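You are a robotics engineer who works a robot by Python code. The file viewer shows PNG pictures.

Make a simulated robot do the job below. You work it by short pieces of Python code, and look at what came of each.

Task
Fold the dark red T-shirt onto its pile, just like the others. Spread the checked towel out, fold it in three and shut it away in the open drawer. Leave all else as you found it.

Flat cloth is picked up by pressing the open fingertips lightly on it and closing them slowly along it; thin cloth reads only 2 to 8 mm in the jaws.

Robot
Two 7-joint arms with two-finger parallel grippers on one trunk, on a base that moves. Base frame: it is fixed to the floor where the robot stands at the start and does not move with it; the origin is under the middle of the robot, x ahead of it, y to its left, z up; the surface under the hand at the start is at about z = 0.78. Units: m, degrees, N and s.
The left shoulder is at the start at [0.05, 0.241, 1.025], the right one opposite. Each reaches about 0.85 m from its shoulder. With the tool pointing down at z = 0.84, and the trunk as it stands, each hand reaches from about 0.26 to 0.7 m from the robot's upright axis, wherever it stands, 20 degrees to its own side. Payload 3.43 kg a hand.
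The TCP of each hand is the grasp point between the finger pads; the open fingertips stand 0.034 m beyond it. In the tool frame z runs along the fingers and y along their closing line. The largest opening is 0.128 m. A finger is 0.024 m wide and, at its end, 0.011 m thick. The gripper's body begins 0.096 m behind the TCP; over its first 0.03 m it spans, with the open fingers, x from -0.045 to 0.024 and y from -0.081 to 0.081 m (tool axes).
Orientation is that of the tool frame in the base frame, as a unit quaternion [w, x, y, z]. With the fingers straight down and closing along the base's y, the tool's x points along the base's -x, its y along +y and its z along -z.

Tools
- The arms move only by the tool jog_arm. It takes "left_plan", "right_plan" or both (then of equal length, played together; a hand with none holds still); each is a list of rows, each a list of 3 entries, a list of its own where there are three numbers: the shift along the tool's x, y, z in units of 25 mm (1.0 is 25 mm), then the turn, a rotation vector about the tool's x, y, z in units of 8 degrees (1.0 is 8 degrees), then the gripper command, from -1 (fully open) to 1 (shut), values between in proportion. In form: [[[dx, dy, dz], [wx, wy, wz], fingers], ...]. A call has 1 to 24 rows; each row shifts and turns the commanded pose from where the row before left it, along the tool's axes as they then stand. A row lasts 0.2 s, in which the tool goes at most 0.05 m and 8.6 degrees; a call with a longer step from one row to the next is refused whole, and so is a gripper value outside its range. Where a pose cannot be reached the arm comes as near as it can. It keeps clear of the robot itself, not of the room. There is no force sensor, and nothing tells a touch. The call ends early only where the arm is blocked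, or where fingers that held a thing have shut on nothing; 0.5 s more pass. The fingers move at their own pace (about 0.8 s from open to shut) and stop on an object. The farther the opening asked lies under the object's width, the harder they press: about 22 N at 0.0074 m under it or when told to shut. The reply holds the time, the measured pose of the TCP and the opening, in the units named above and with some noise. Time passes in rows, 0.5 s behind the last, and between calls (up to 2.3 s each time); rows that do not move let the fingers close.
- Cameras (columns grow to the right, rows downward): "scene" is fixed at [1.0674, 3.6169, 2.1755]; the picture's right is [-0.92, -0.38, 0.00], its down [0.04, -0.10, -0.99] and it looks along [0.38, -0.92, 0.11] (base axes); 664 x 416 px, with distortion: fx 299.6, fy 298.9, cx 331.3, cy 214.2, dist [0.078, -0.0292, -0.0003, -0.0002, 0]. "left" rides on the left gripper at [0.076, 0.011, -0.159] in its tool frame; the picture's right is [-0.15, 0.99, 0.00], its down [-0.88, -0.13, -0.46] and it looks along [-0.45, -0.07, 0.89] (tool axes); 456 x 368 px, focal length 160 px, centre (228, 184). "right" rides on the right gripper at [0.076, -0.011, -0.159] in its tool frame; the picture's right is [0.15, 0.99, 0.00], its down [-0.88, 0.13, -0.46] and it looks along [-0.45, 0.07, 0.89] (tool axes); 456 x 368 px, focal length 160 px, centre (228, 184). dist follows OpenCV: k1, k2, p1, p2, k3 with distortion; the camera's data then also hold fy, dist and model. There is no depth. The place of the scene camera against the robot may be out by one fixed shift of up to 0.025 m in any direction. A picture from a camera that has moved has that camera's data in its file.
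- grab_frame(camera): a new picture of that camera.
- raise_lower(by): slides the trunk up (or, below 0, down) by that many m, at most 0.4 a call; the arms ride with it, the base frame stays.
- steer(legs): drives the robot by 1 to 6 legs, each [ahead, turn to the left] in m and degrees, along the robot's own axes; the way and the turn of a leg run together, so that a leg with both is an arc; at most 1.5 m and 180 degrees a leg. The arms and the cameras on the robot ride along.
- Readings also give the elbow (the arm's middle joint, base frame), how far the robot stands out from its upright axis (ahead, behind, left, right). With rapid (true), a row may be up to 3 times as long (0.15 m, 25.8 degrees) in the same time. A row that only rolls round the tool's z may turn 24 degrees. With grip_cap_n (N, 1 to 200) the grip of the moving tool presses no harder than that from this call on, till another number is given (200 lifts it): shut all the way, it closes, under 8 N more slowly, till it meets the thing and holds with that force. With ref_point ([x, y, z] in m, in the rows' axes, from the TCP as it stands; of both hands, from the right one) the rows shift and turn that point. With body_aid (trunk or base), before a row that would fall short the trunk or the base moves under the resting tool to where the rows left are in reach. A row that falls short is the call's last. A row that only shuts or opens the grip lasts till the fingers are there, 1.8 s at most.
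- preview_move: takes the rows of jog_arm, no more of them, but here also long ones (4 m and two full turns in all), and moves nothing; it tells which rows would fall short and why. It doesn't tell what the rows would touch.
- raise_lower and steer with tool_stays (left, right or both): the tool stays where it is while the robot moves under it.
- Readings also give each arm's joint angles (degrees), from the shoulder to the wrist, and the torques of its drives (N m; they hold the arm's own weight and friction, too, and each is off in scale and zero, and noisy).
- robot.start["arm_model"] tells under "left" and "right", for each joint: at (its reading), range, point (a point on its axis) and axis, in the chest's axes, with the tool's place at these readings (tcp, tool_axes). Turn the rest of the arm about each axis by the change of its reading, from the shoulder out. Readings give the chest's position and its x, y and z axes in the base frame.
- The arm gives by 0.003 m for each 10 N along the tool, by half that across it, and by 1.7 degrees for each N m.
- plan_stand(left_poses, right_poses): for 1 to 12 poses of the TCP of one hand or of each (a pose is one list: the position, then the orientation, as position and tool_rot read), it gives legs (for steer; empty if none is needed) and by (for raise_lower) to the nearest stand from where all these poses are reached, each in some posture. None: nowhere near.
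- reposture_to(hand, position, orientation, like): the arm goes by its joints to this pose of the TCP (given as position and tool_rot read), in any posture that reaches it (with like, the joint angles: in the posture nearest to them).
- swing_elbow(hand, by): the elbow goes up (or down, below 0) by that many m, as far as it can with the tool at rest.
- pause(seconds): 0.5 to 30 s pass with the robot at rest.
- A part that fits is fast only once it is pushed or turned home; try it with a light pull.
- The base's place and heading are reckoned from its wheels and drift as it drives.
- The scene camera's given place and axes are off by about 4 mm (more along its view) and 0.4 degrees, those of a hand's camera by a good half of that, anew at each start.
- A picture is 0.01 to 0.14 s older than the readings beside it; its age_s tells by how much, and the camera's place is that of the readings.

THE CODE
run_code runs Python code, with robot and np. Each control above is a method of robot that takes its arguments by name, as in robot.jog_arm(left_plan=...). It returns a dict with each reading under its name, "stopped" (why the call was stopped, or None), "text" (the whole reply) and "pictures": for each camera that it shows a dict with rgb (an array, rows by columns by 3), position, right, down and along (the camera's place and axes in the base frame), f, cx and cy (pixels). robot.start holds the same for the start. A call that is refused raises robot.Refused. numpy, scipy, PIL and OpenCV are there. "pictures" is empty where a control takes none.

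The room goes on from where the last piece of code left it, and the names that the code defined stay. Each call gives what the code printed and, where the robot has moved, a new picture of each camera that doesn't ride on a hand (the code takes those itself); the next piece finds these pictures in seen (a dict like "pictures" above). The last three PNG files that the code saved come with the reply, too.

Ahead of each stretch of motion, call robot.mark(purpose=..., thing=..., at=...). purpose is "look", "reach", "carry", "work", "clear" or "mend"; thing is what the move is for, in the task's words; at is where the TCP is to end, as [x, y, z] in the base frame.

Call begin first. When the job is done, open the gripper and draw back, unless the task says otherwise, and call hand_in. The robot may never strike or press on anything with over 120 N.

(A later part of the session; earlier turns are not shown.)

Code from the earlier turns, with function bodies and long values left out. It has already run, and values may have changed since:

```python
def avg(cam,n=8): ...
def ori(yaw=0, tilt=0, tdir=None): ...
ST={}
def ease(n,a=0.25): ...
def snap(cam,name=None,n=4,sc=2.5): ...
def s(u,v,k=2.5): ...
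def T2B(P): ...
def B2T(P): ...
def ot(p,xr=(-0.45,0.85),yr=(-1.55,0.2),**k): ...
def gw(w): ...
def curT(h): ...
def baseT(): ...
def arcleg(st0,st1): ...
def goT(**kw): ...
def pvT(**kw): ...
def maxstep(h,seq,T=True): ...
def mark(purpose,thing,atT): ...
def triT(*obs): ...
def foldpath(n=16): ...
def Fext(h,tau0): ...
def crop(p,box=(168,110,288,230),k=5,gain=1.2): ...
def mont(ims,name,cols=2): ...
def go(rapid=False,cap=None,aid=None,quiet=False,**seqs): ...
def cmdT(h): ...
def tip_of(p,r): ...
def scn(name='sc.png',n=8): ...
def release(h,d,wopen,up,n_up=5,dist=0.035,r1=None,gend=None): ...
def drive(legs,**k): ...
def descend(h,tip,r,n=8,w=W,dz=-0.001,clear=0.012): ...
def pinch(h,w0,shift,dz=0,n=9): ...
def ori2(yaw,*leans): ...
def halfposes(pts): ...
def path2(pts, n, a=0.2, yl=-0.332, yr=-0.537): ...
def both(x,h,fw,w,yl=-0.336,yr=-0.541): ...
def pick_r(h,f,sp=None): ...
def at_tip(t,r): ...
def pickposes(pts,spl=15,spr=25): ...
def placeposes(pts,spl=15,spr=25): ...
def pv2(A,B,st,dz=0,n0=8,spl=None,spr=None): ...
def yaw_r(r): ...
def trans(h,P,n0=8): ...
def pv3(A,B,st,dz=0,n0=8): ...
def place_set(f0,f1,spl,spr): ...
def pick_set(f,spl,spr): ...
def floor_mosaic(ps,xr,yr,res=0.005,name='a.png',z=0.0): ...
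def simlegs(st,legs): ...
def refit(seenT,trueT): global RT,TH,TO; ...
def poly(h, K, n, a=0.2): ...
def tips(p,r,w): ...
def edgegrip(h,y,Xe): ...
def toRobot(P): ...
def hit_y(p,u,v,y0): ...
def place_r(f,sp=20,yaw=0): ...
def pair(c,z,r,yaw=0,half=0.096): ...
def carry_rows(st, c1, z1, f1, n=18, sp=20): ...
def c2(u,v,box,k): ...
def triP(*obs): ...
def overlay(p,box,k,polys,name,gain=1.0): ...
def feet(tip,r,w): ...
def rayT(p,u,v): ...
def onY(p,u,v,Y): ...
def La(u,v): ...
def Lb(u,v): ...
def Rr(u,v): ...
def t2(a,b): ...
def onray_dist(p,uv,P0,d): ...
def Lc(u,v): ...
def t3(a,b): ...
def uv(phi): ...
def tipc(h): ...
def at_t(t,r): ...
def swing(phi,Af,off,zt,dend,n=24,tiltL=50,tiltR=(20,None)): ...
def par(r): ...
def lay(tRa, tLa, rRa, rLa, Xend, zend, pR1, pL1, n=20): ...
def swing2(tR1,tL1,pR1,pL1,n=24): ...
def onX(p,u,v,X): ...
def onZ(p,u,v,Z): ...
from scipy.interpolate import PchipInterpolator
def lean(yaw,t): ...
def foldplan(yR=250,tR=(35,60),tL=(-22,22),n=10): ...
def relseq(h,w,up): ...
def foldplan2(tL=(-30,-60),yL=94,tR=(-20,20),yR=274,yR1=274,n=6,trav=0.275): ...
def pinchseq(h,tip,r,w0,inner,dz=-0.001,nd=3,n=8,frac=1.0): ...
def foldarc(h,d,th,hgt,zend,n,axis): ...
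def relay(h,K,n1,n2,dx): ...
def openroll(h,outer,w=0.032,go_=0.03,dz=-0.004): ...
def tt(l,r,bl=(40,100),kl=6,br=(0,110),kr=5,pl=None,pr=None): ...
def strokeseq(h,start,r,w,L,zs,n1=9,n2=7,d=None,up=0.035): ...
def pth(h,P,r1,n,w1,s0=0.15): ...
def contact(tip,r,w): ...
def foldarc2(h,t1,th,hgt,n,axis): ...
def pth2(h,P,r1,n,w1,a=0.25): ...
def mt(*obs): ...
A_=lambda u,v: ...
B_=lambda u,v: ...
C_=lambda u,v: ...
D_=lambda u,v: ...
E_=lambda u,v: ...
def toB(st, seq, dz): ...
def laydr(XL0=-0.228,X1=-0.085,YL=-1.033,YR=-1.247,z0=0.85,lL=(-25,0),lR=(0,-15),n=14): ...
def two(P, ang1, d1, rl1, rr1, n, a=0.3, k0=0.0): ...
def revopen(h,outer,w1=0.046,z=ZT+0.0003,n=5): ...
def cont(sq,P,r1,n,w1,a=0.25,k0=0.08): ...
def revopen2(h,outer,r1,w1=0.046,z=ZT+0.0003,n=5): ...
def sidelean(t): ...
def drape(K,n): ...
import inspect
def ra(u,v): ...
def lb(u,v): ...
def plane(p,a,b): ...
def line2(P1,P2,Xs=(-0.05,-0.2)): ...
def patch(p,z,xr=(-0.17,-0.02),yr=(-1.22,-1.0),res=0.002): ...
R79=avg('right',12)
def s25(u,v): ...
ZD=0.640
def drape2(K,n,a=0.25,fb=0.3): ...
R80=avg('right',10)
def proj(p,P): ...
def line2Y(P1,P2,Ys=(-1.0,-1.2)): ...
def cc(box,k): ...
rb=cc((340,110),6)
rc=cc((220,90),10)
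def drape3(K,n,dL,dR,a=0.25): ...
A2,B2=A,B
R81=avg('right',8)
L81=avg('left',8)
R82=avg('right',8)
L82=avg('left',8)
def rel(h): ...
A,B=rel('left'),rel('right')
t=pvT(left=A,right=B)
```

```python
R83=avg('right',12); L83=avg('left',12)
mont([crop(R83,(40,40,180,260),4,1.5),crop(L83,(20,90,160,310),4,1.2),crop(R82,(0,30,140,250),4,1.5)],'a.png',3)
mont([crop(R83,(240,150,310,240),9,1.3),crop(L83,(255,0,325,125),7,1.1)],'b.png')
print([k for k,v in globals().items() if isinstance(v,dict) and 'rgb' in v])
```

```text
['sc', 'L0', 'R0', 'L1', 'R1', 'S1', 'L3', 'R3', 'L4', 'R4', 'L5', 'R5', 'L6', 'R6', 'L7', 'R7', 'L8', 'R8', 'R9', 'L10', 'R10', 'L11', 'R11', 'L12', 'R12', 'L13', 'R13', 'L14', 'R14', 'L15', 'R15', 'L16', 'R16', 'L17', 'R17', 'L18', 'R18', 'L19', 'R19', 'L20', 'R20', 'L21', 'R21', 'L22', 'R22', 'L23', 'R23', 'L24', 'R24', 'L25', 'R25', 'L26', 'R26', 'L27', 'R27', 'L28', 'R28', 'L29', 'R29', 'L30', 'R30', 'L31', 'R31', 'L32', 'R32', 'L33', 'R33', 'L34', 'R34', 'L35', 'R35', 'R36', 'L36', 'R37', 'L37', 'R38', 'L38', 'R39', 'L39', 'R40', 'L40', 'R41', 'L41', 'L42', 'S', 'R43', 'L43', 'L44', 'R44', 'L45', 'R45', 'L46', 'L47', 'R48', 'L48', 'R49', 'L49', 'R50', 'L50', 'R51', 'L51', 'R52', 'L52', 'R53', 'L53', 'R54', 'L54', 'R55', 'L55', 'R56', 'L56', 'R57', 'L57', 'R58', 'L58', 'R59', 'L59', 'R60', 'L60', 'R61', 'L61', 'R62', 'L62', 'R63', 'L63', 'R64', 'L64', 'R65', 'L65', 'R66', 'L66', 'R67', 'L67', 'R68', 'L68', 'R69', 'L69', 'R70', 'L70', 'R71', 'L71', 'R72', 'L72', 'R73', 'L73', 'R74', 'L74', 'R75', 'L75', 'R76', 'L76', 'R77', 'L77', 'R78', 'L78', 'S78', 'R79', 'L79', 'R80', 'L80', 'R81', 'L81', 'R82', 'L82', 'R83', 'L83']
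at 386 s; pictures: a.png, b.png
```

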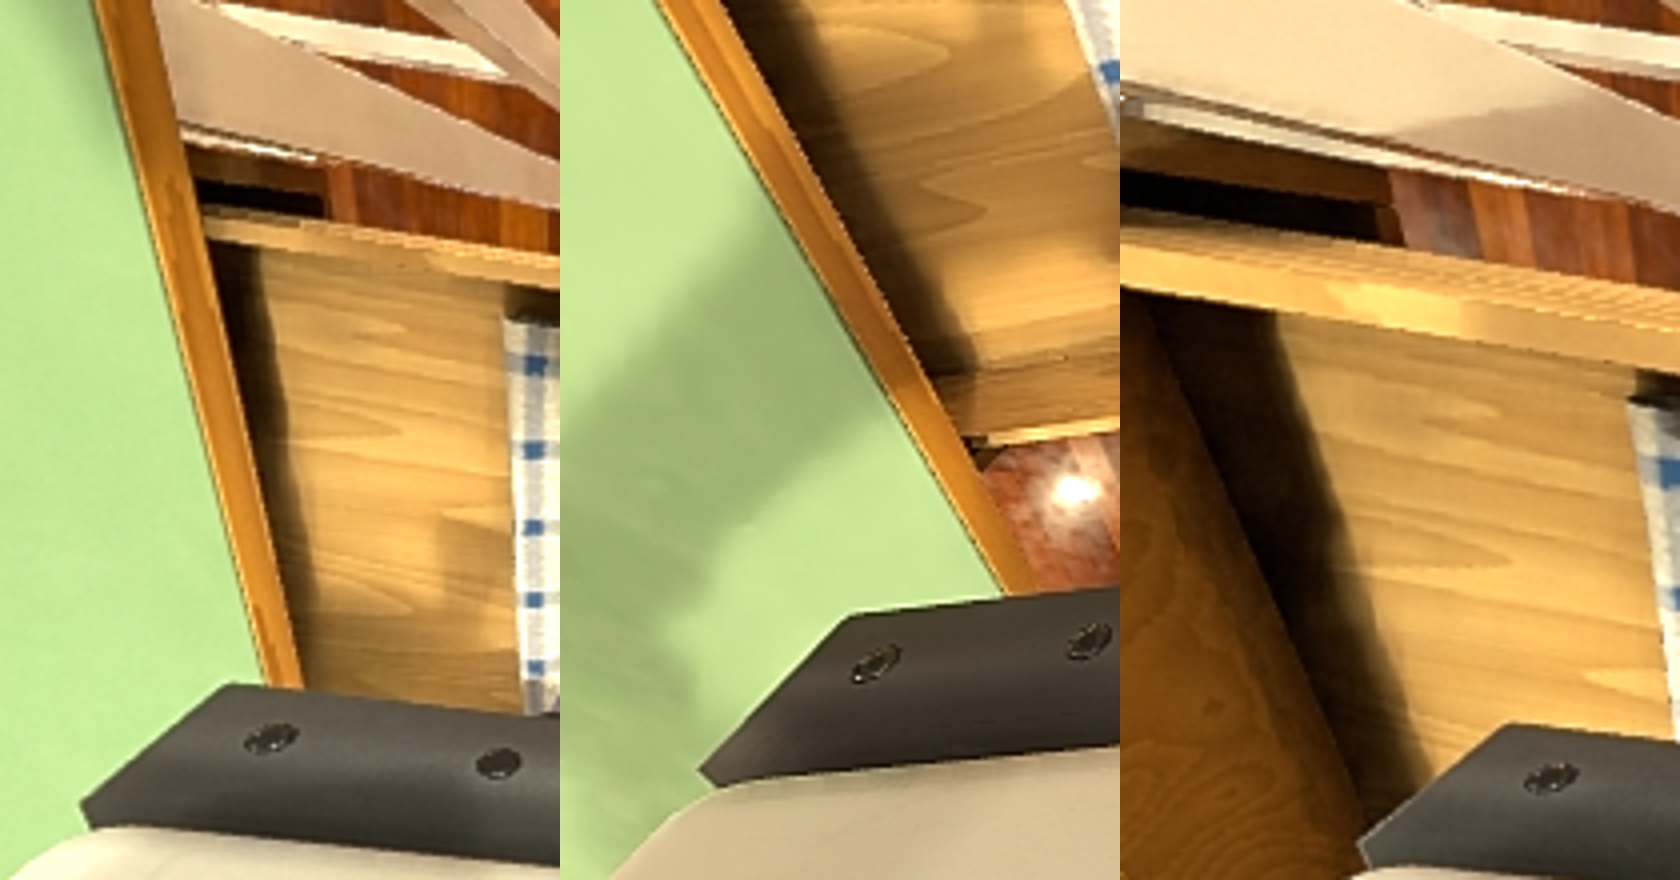

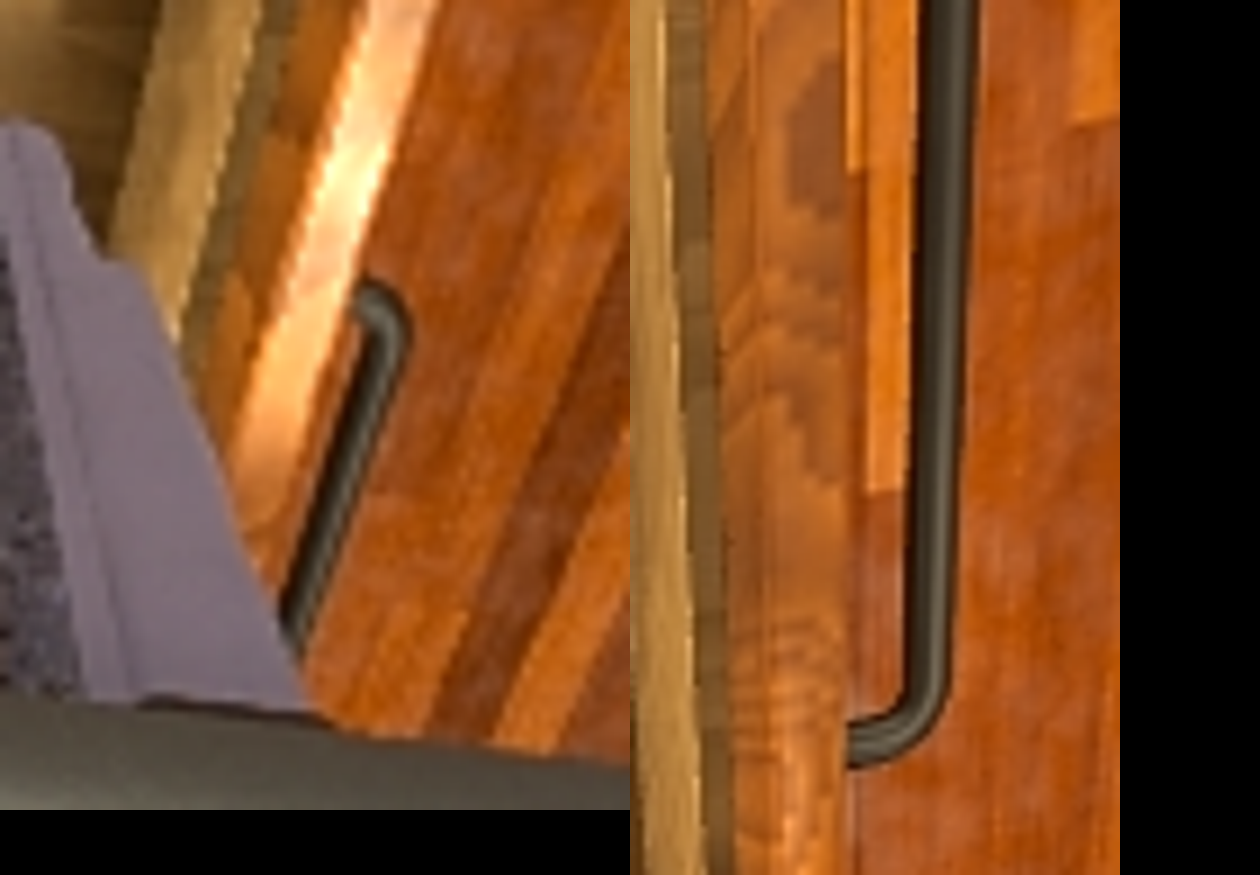

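```python
r3=cc((240,150),9); l3=cc((255,0),7); ra3=cc((40,40),4); ra2=cc((0,30),4)
print('handle R79-L83',line2Y(plane(L83,l3(318,5),l3(298,660)),plane(R79,rc(308,660),rc(258,900)),(-1.1,-1.18)))
print('handle R79-R83',line2Y(plane(R83,r3(388,345),r3(294,630)),plane(R79,rc(308,660),rc(258,900)),(-1.1,-1.18)))
print('handle ends',mt((R83,*r3(378,300)),(R79,*rc(290,610))), onZ(L83,*l3(250,742),0.70))
print('carcass',mt((R83,*ra3(325,165)),(R82,*ra2(270,172))))
print('panel low corner',mt((R80,*rb(435,70)),(R82,*cc((110,40),4)(772,282)),(R81,*cc((190,90),6)(990,172))))
print('panel top corner',mt((R83,*cc((110,40),4)(728,277)),(R79,*rc(252,112))),mt((R83,*cc((110,40),4)(763,281)),(R79,*rc(303,115))))
print('table under edge',[np.round(onX(R83,*ra3(*q),0.002),3) for q in [(95,5),(152,5),(258,680),(303,680)]])
```

```text
handle R79-L83 [[-0.3197 -1.1     0.7201]
 [-0.3211 -1.18    0.7133]]
handle R79-R83 [[-0.3254 -1.1     0.6898]
 [-0.3263 -1.18    0.6858]]
handle ends (array([-0.3165, -1.2215,  0.6916]), [[-0.5, 0.4], [0.3, -0.3]]) [-0.3169 -1.0647  0.7   ]
carcass (array([ 0.0566, -1.3664,  0.5962]), [[0.1, 0.9], [-0.4, -1.4]])
panel low corner (array([-0.2715, -1.3655,  0.6166]), [[0.2, -0.2], [0.3, 0.3], [-0.4, -0.0]])
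panel top corner (array([-0.2699, -1.365 ,  0.7535]), [[-0.1, 0.4], [0.0, -0.2]]) (array([-0.2836, -1.3659,  0.7511]), [[-0.1, 0.2], [0.0, -0.1]])
table under edge [array([ 0.002, -1.393,  0.784]), array([ 0.002, -1.399,  0.764]), array([ 0.002, -1.173,  0.787]), array([ 0.002, -1.155,  0.763])]
at 386 s; pictures: none, as the robot has not moved
```

```python
P0=T2B(np.array([0.045,-1.355,0.61])); ims=[]; boxes={}
for nm in ['R79','R80','R81','R82','R83','R78']:
    p=globals()[nm]; u,v=proj(p,P0); box=(int(u)-25,int(v)-20,int(u)+25,int(v)+20); boxes[nm]=box
    ims.append(crop(p,box,10,1.9)); print(nm,box,np.round(B2T(p['position']),3))
mont(ims,'a.png',3)
```

```text
R79 (121, 69, 171, 109) [-0.226 -1.357  1.223]
R80 (203, 79, 253, 119) [-0.103 -1.349  0.975]
R81 (151, 76, 201, 116) [-0.158 -1.36   0.931]
R82 (42, 60, 92, 100) [-0.197 -1.361  0.846]
R83 (98, 68, 148, 108) [-0.182 -1.362  1.004]
R78 (139, 72, 189, 112) [-0.226 -1.357  1.393]
at 386 s; pictures: a.png
```

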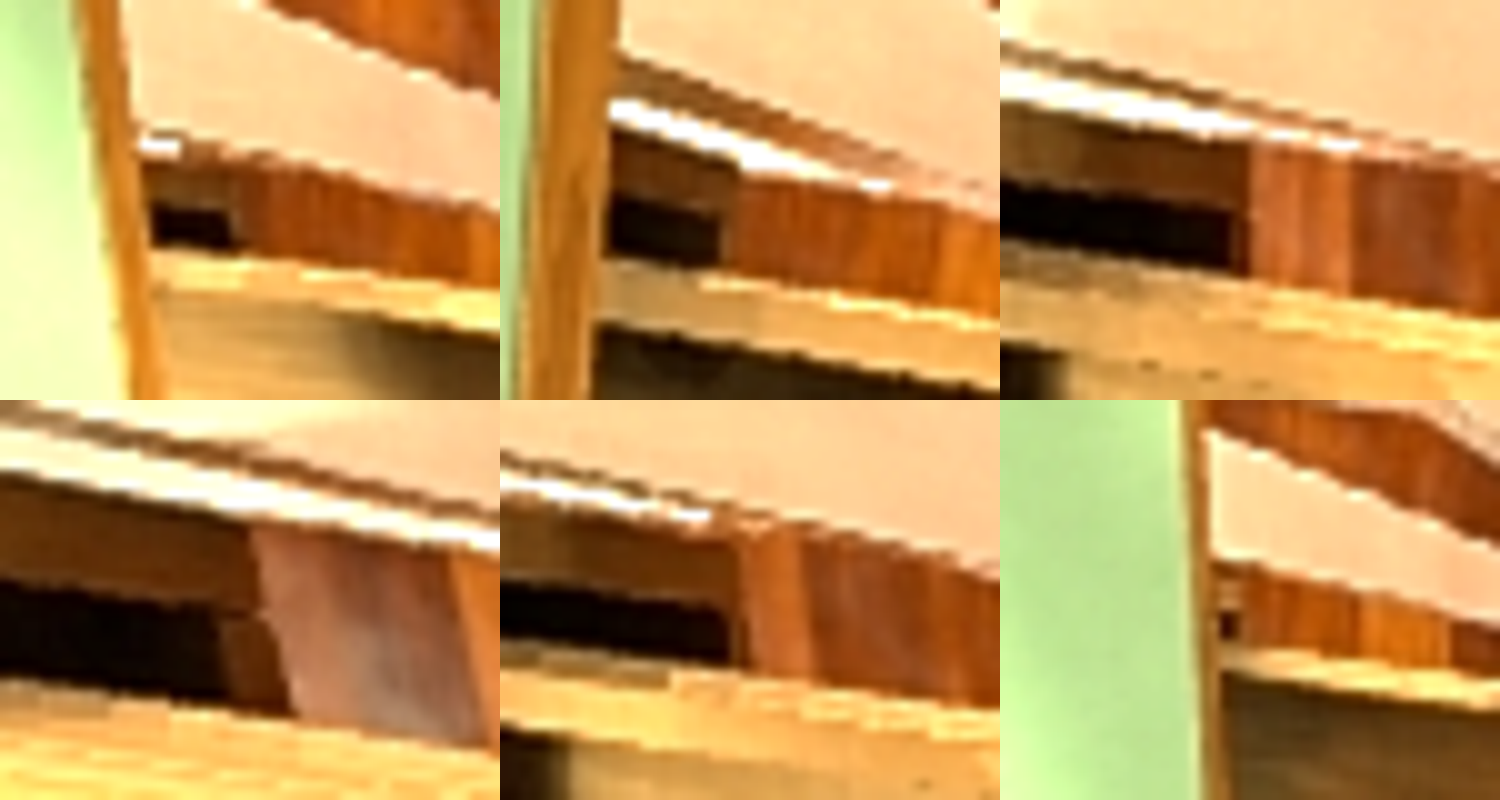

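```python
def ob(nm,u,v): return (globals()[nm],*cc(boxes[nm][:2],10)(u,v))
print('inner corner',mt(ob('R79',232,212),ob('R80',222,218),ob('R81',230,212),ob('R82',218,212),ob('R83',228,212)))
print('outer corner',mt(ob('R80',240,168),ob('R81',250,140),ob('R82',250,128),ob('R83',236,140)))
```

```text
inner corner (array([ 0.0545, -1.3532,  0.6067]), [[0.1, 0.1], [-0.1, -0.4], [0.1, 0.1], [0.2, 0.6], [-0.3, -0.2]])
outer corner (array([ 0.0552, -1.3654,  0.5983]), [[0.1, -1.2], [0.2, 0.8], [-0.1, -0.4], [0.0, 0.7]])
at 386 s; pictures: none, as the robot has not moved
```

```python
rP=sidelean(40)
B=pth2('right',[(-0.29,-1.225,0.825),(-0.375,-1.16,0.775),(-0.385,-1.143,0.70),(-0.36,-1.142,0.667)],rP,16,0.0)
B=[(p,r,min(1,g)) for p,r,g in B]; B[-1]=(B[-1][0],B[-1][1],1)
A=pth2('left',[(-0.12,-0.975,0.875),(0.03,-0.92,0.93)],ori(45,0),16,0.10)
print(pvT(left=A,right=B))
print(np.round([tip_of(*b[:2]) for b in B],3))
push=[(at_t([x,-1.142,0.667],rP),rP,1) for x in np.linspace(-0.32,0.005,8)]
print(pvT(right=B+push)); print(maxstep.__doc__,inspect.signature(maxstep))
```

```text
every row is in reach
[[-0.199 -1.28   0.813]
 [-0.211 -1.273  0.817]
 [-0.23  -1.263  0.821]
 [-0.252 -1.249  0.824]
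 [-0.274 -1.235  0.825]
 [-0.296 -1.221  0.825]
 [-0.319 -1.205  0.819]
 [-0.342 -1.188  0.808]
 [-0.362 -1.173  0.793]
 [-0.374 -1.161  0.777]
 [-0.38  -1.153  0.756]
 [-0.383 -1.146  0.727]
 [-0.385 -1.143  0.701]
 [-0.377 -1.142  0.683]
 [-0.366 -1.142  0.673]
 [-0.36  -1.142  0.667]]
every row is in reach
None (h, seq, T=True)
at 386 s; pictures: scene
```

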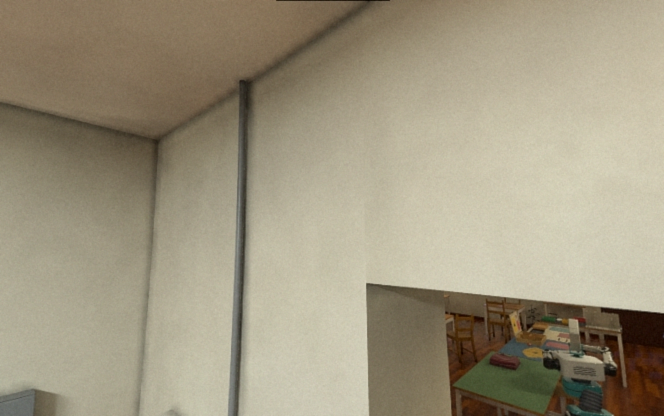

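```python
A=pth2('left',[(-0.12,-0.975,0.875),(0.03,-0.93,0.93)],cmdT('left')[1],16,0.128)
A=[(p,r,max(-1,g)) for p,r,g in A]
t=pvT(left=A,right=B); print(t)
if 'every' in t and 'short' not in t:
    mark('reach','drawer',B[-1][0]); goT(left=A,right=B)
    R84=snap('right','R84.png',10); L84=snap('left','L84.png',10); tau0=np.array(ST['right_joint torques'])
```

```text
every row is in reach
left err mm [-0.1 -0.3 -1.1] deg 0.2 w 0.1277 q [108.6, 31.6, -82.3, 106.5, -69.8, 101.8, 52.6]
right err mm [ 0.8 -0.8  0.2] deg 0.1 w 0.0 q [94.1, 85.9, -126.1, 101.1, -48.7, 39.7, 9.7]
  T left [ 0.03   -0.9303  0.9629] tau [11.9, -0.97, 5.44, -1.64, -0.18, 0.07, 0.14] elbow [ 0.2497 -0.7373  1.131 ]
  T right [-0.3809 -1.1425  0.6932] tau [6.29, -0.32, 4.89, 0.22, 0.63, -0.27, -0.07] elbow [-0.6893 -0.9413  1.032 ]
at 390 s; pictures: scene, R84.png, L84.png
```

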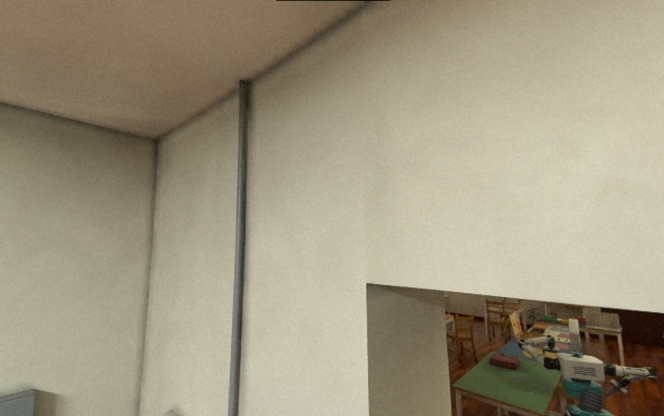

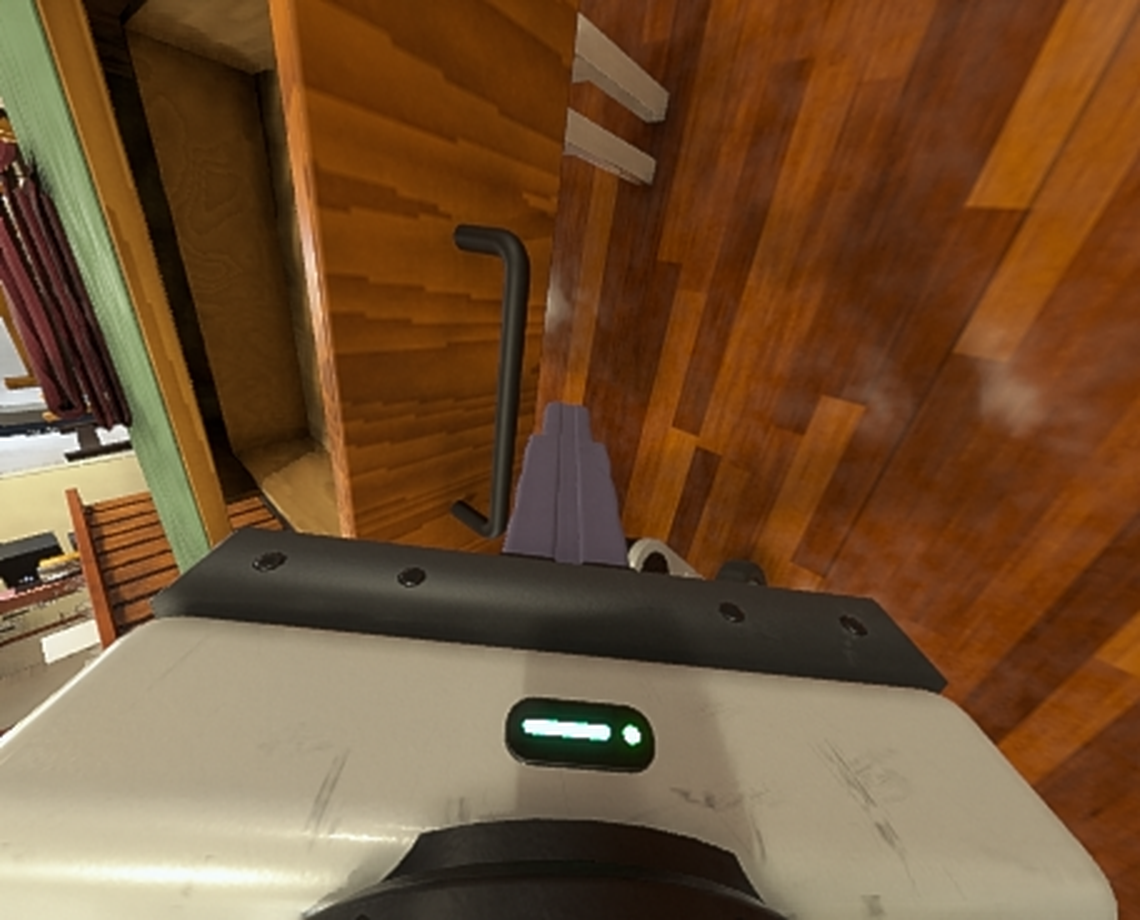

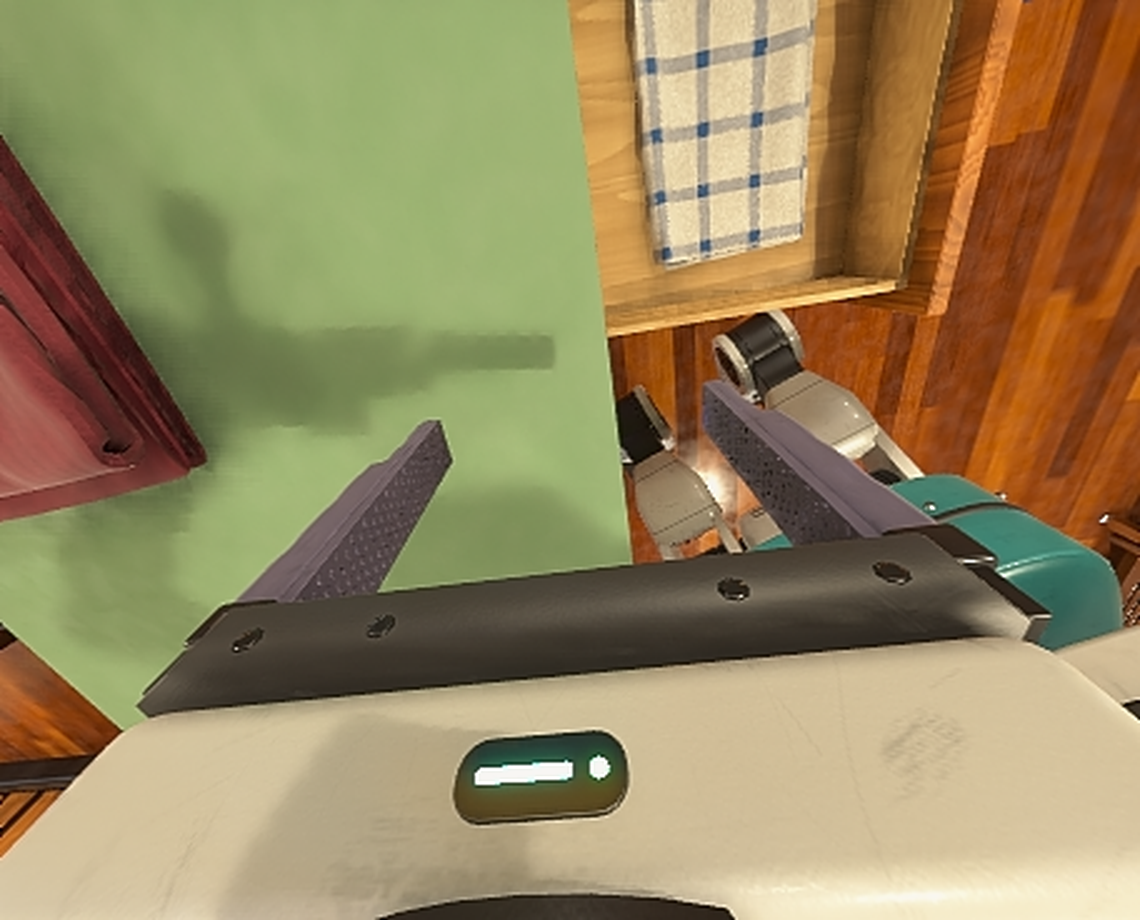

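```python
hb=plane(R84,s(518,275),s(499,510))
print('R84-R79',line2Y(hb,plane(R79,rc(308,660),rc(258,900)),(-1.1,-1.18)))
print('R84-R83',line2Y(hb,plane(R83,r3(388,345),r3(294,630)),(-1.1,-1.18)))
print('R84-L83',line2Y(hb,plane(L83,l3(318,5),l3(298,660)),(-1.1,-1.18)))
print('feet',onX(R84,*s(460,238),-0.287),onX(R84,*s(457,510),-0.288))
print('panel bottom',onX(R84,*s(578,10),-0.286),onX(R84,*s(538,400),-0.288),'top',onX(R84,*s(293,5),-0.286),onX(R84,*s(355,535),-0.29))
crop(R84,(60,160,160,230),10,1.8).save('a.png')
```

```text
R84-R79 [[-0.3269 -1.1     0.6818]
 [-0.3271 -1.18    0.6818]]
R84-R83 [[-0.3284 -1.1     0.6832]
 [-0.3278 -1.18    0.6825]]
R84-L83 [[-0.3321 -1.1     0.6868]
 [-0.3314 -1.18    0.6859]]
feet [-0.287  -1.2193  0.6846] [-0.288  -1.0561  0.6836]
panel bottom [-0.286  -1.328   0.6162] [-0.288  -1.1237  0.6149] top [-0.286  -1.2765  0.7484] [-0.29   -1.0698  0.7508]
at 390 s; pictures: a.png
```

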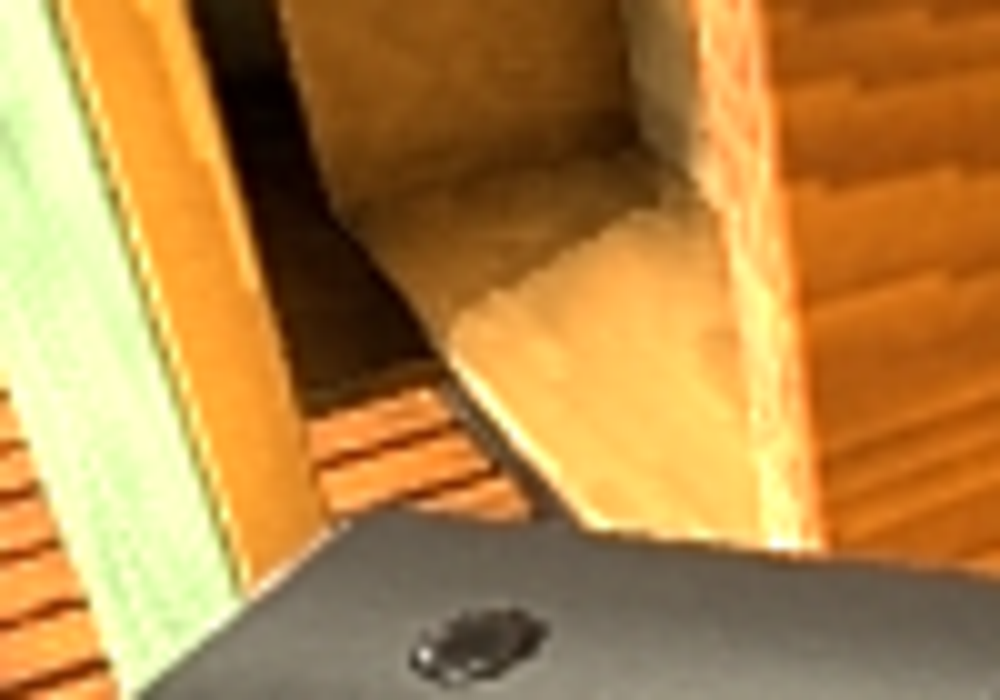

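```python
t0=tipc('right'); Pp=np.array([t0,(-0.335,-1.142,0.657),(-0.30,-1.142,0.657),(-0.021,-1.139,0.657)])
dd=np.r_[0,np.cumsum(np.linalg.norm(np.diff(Pp,axis=0),axis=1))]; f_=PchipInterpolator(dd/dd[-1],Pp)
B=[(at_t(f_(e),rP),rP,1) for e in ease(24,0.3)]
t=pvT(right=B); print(t,np.round([tip_of(*b[:2])[0] for b in B],3))
if 'every' in t and 'short' not in t:
    mark('work','drawer',B[-1][0]); goT(right=B)
    R85=snap('right','R85.png',10); L85=snap('left','L85.png',6)
```

```text
every row is in reach [-0.356 -0.35  -0.342 -0.331 -0.317 -0.3   -0.282 -0.264 -0.246 -0.228
 -0.21  -0.191 -0.173 -0.155 -0.137 -0.119 -0.101 -0.083 -0.066 -0.052
 -0.04  -0.031 -0.025 -0.021]
right err mm [-2.7  1.1 -3.1] deg 0.6 w 0.0 q [92.0, 29.2, -127.3, 87.3, -65.1, 15.7, 63.4]
  T right [-0.0458 -1.1388  0.6799] tau [16.82, -3.21, 8.95, -0.26, 0.48, -2.42, 0.07] elbow [-0.4324 -1.084   1.038 ]
at 395 s; pictures: scene, R85.png, L85.png
```

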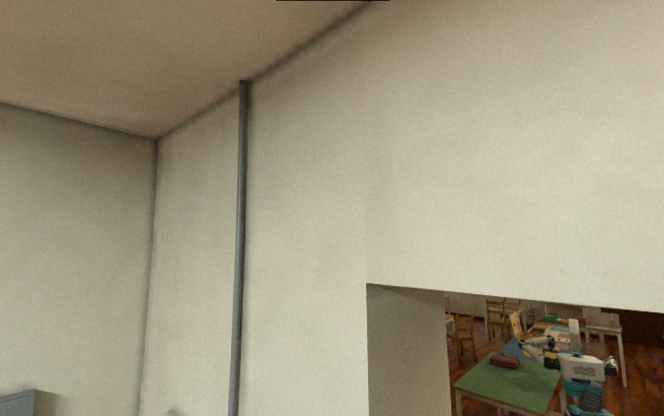

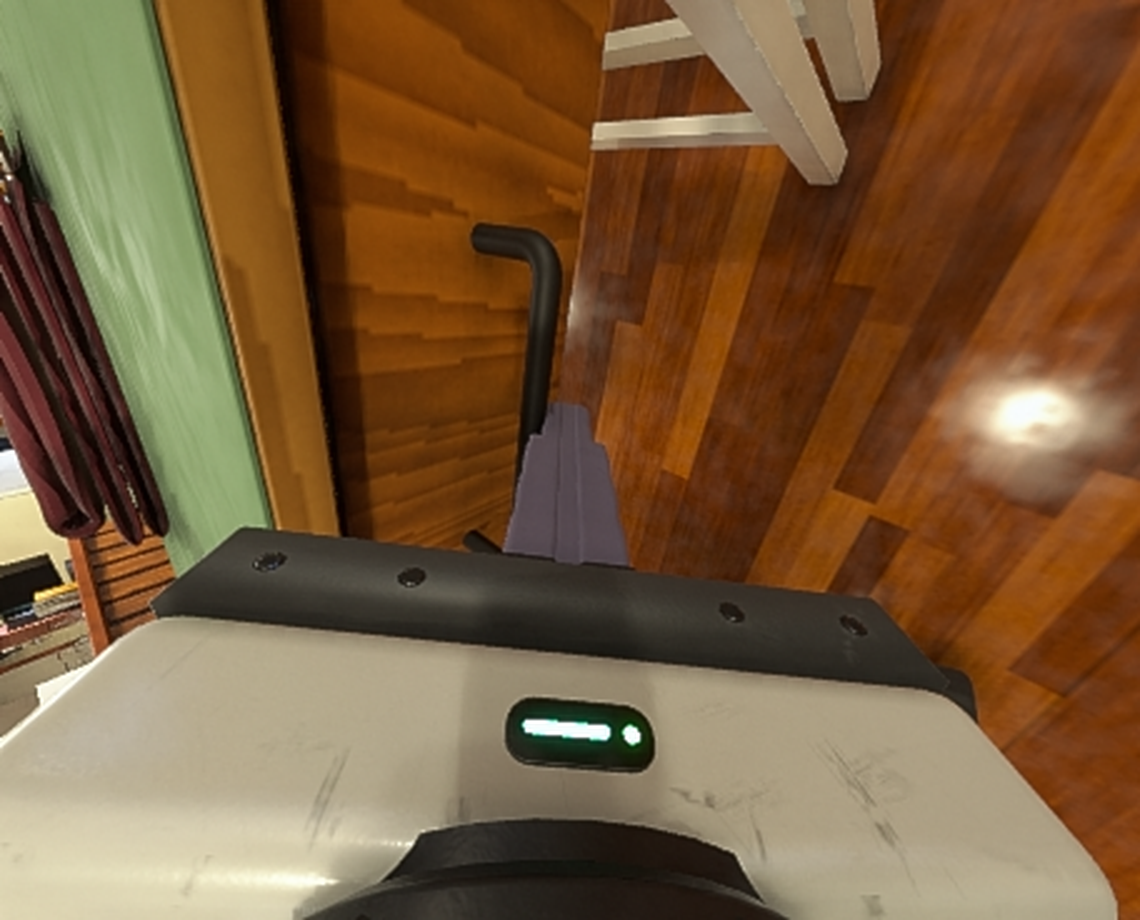

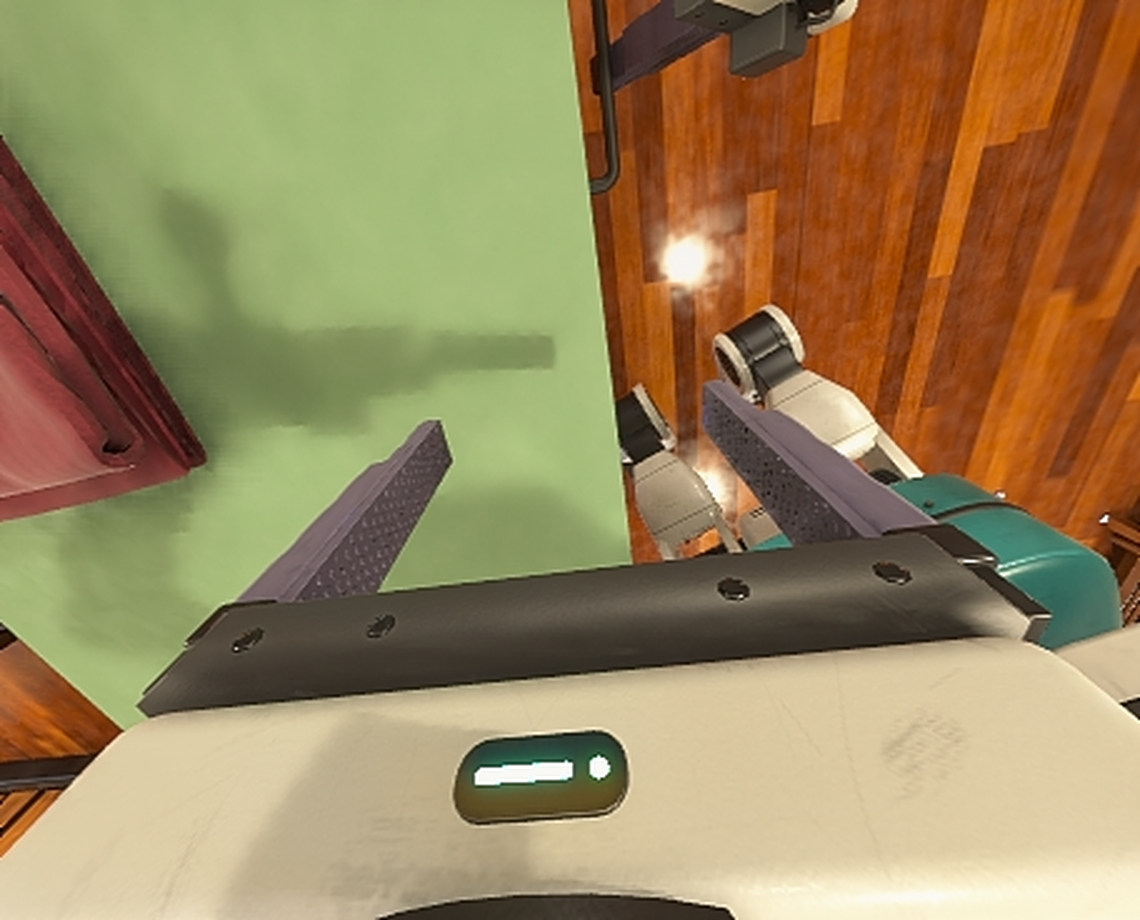

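```python
hb=plane(R85,s(546,280),s(535,400)); print('bar R',np.round(onZ(R85,*s(546,280),0.683),4),np.round(onZ(R85,*s(535,400),0.683),4),'L',np.round(onZ(L85,*s(599,10),0.683),4),np.round(onZ(L85,*s(611,165),0.683),4))
print('feet',np.round(onZ(R85,*s(476,238),0.6846),4),'before',np.round(onZ(R84,*s(460,238),0.6846),4))
print('table edge',np.round(onZ(L85,*s(569,5),0.782),4),np.round(onZ(L85,*s(600,260),0.782),4),np.round(onZ(L84,*s(569,5),0.782),4))
mont([crop(R85,(210,0,270,170),6,1.8),crop(R85,(90,0,160,220),5,2.5),crop(L85,(220,0,350,90),6,1.3)],'a.png',3)
tau1=np.array(ST['right_joint torques'])
```

```text
bar R [-0.0233 -1.206   0.683 ] [-0.0245 -1.1568  0.683 ] L [-0.0272 -1.1744  0.683 ] [-0.0263 -1.0747  0.683 ]
feet [ 0.018  -1.2165  0.6846] before [-0.2871 -1.2193  0.6846]
table edge [ 0.0007 -1.1417  0.782 ] [-0.002  -1.0022  0.782 ] [ 0.0012 -1.1418  0.782 ]
at 395 s; pictures: none, as the robot has not moved
```

```python
B=[(at_t([x,-1.139,0.657],rP),rP,1) for x in (-0.017,-0.012,-0.007,-0.003,0.0,0.002)]
mark('work','drawer',B[-1][0]); goT(right=B)
print('dF',np.round(Fext('right',tau1),1))
R86=snap('right','R86.png',10); L86=avg('left',8)
print('bar L',np.round(onZ(L86,*s(599,10),0.683),4))
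mont([crop(R85,(170,0,270,170),6,1.6),crop(R86,(170,0,270,170),6,1.6)],'a.png')
```

```text
right err mm [-9.2  3.5 -3.3] deg 0.9 w 0.0 q [91.2, 26.3, -126.3, 84.3, -64.3, 16.9, 63.7]
  T right [-0.0297 -1.1388  0.6797] tau [18.11, -8.16, 12.24, -0.17, 0.65, -4.32, 0.18] elbow [-0.4179 -1.0832  1.035 ]
dF [ -6.7 -11.8   3.5]
bar L [-0.0281 -1.1745  0.683 ]
at 396 s; pictures: scene, R86.png, a.png
```

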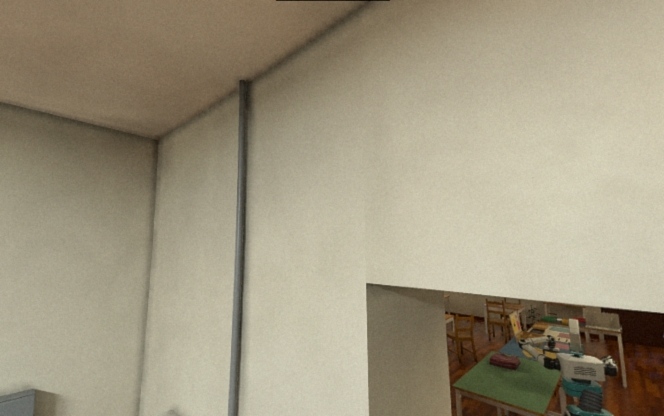

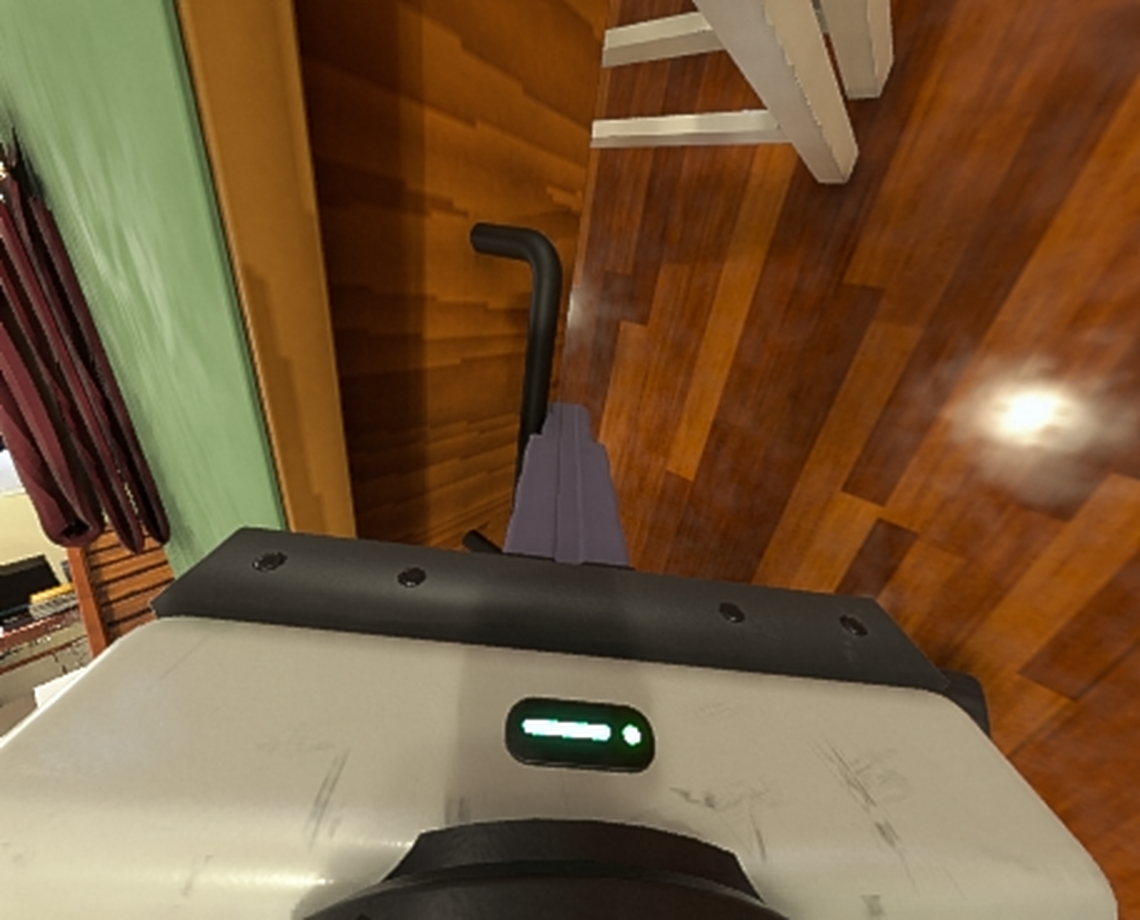

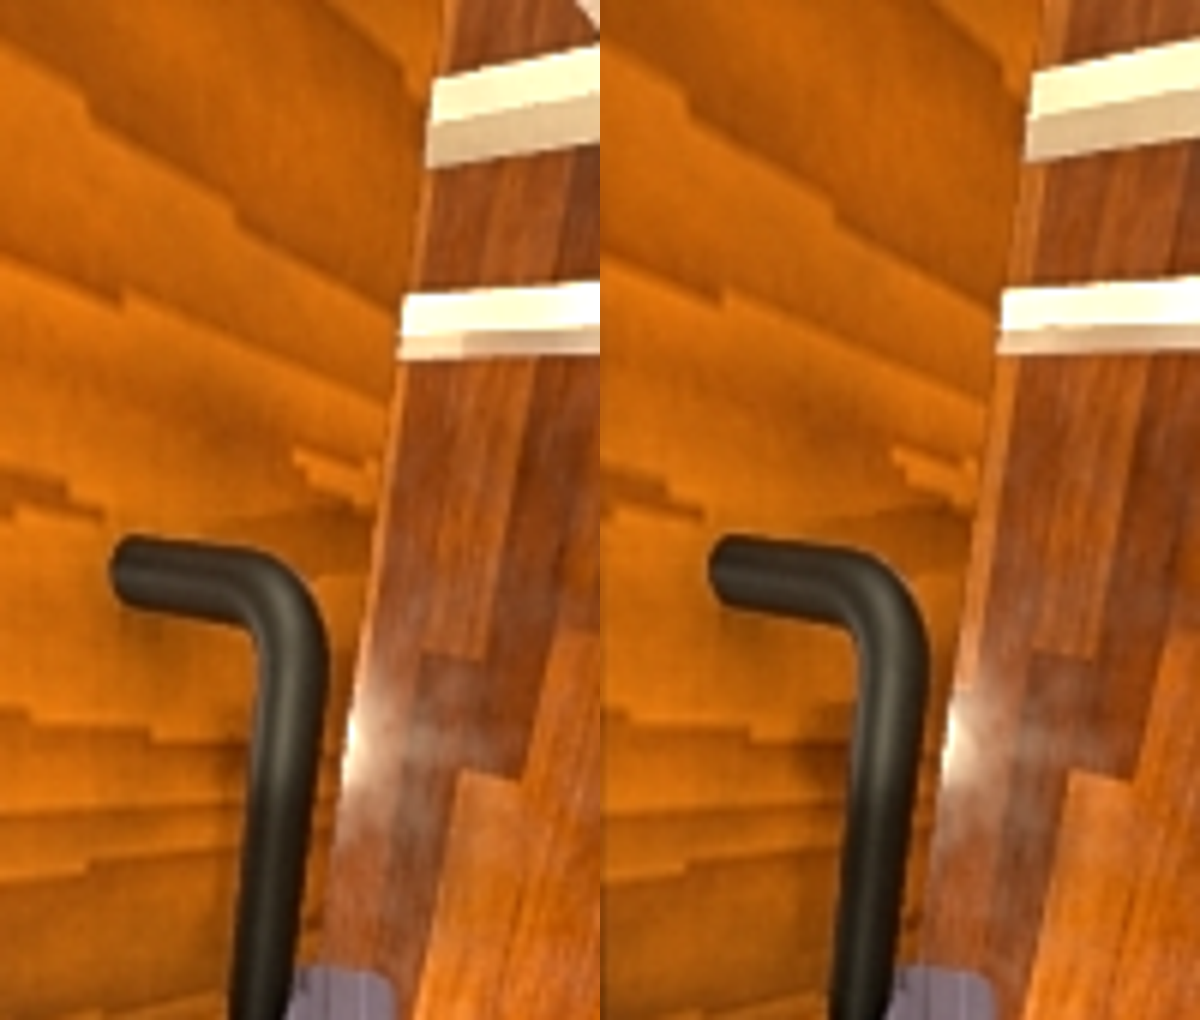

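```python
print('feet',np.round(onZ(R86,*s(475,238),0.6846),4))
print('bar R',np.round(onZ(R86,*s(546,280),0.683),4))
print('table lower edge',[np.round(onZ(p,*s(*q),0.759),4) for p,q in [(R85,(270,5)),(R85,(340,530)),(R86,(294,5)),(R86,(356,535))]])
print('table top edge',[np.round(onZ(p,*s(*q),0.782),4) for p,q in [(R85,(158,5)),(R85,(274,525)),(R86,(177,5)),(R86,(286,525))]])
print('table edge tri',line2Y(plane(R86,s(177,5),s(286,525)),plane(L86,s(569,5),s(600,260)),(-1.1,-1.2)))
print('table edge tri R83',line2Y(plane(R86,s(177,5),s(286,525)),plane(R83,ra3(95,5),ra3(258,680)),(-1.1,-1.2)))
# where would the housing's lower edge show?
for nm in ('R85','R86'):
    p=globals()[nm]; print(nm,[np.round(proj(p,T2B(np.array(P))),1) for P in [(0.054,-1.28,0.598),(0.054,-1.2,0.598)]],[np.round(onZ(p,*s(*q),0.616),4) for q in [(607,10),(575,250)]])
mont([crop(L85,(220,0,300,90),9,1.3),crop(L86,(220,0,300,90),9,1.3)],'a.png')
print(baseT(),ST.get('base_position'),[k for k in ST])
```

```text
feet [ 0.0341 -1.2162  0.6846]
bar R [-0.0075 -1.2059  0.683 ]
table lower edge [array([-0.0001, -1.2559,  0.759 ]), array([ 0.0037, -1.1054,  0.759 ]), array([ 0.0027, -1.2537,  0.759 ]), array([ 0.0049, -1.1124,  0.759 ])]
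table top edge [array([-0.0125, -1.2449,  0.782 ]), array([-0.0074, -1.1255,  0.782 ]), array([-0.0092, -1.2429,  0.782 ]), array([-0.0053, -1.1343,  0.782 ])]
table edge tri [[-0.0012 -1.1     0.7813]
 [ 0.0006 -1.2     0.78  ]]
table edge tri R83 [[ 0.0102 -1.1     0.7785]
 [ 0.0095 -1.2     0.7777]]
R85 [array([224.7,  49.3]), array([218.1, 111.2])] [array([ 0.0186, -1.3141,  0.616 ]), array([ 0.0185, -1.2187,  0.616 ])]
R86 [array([233.3,  48.2]), array([225.1, 112.4])] [array([ 0.034 , -1.3133,  0.616 ]), array([ 0.0339, -1.2184,  0.616 ])]
(np.float64(-0.2311044322847258), np.float64(-0.6253010968498119), -64.37012052733557) None ['stopped', 'clock', 'left_position', 'left_tool_rot', 'left_grip_width', 'left_joint angles', 'left_joint torques', 'left_elbow', 'right_position', 'right_tool_rot', 'right_grip_width', 'right_joint angles', 'right_joint torques', 'right_elbow', 'trunk travel left (down, up)', 'robot x, y, heading', 'stands out', 'chest position', 'chest axes', "left joints allow a turn about the tool's z of", "right joints allow a turn about the tool's z of", 'cut short', 'stopped in leg 3']
at 396 s; pictures: a.png
```

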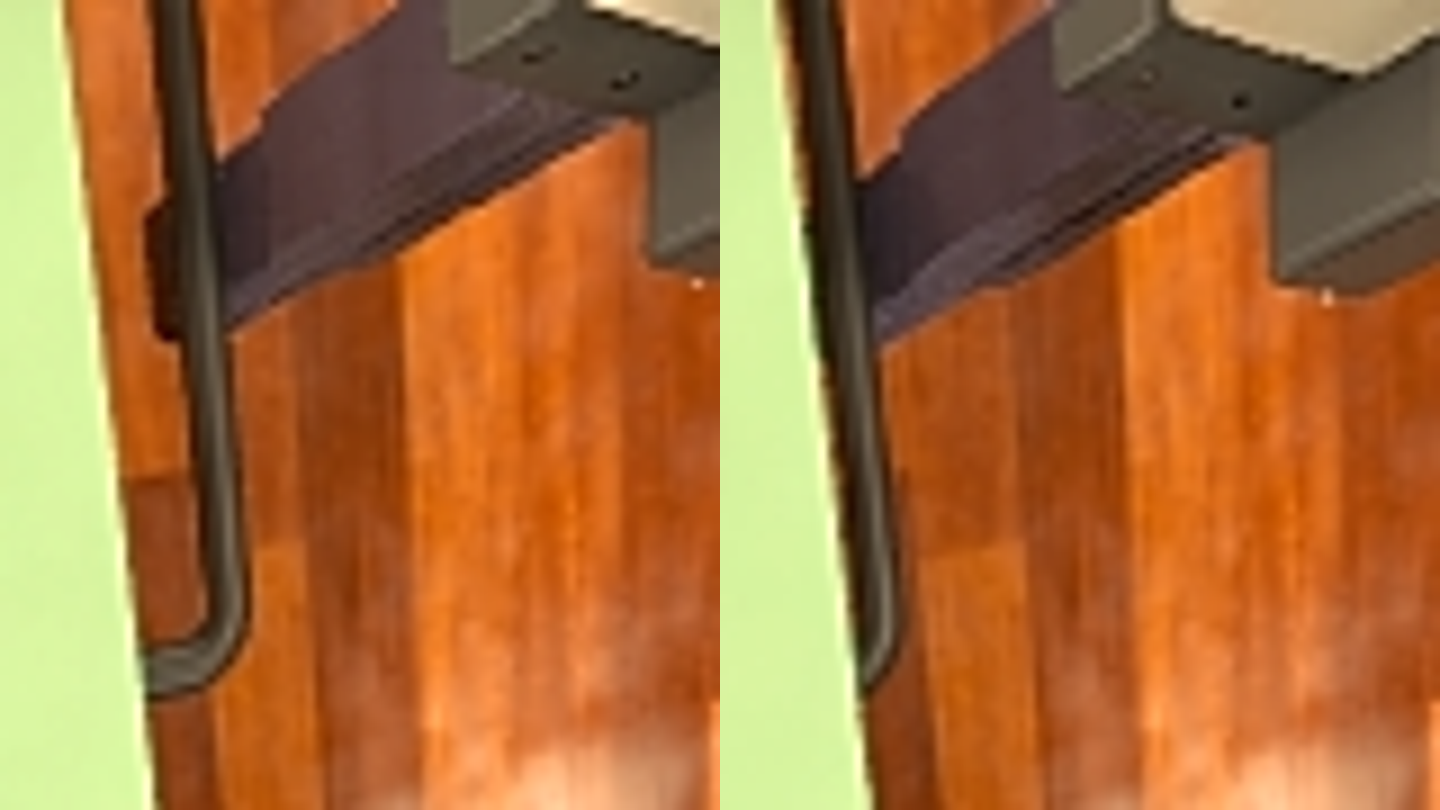

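```python
p_before=curT('right')[0].copy()
B=[(at_t([x,-1.139,0.657],rP),rP,1) for x in (0.005,0.008)]
mark('work','drawer',B[-1][0]); goT(right=B)
print('moved',np.round(curT('right')[0]-p_before,4),'dF',np.round(Fext('right',tau1),1))
L87=avg('left',8); R87=avg('right',8)
mont([crop(L86,(220,0,300,90),9,1.3),crop(L87,(220,0,300,90),9,1.3)],'a.png')
```

```text
right err mm [-14.5   5.2  -3.6] deg 1.3 w 0.0 q [91.1, 26.1, -126.0, 83.9, -64.0, 17.6, 63.4]
  T right [-0.0293 -1.1388  0.6794] tau [18.26, -10.9, 16.53, -0.33, 1.14, -6.0, 0.19] elbow [-0.4156 -1.0835  1.034 ]
moved [ 0.0004 -0.0001 -0.0003] dF [-12.2 -21.    5.8]
at 397 s; pictures: scene, a.png
```

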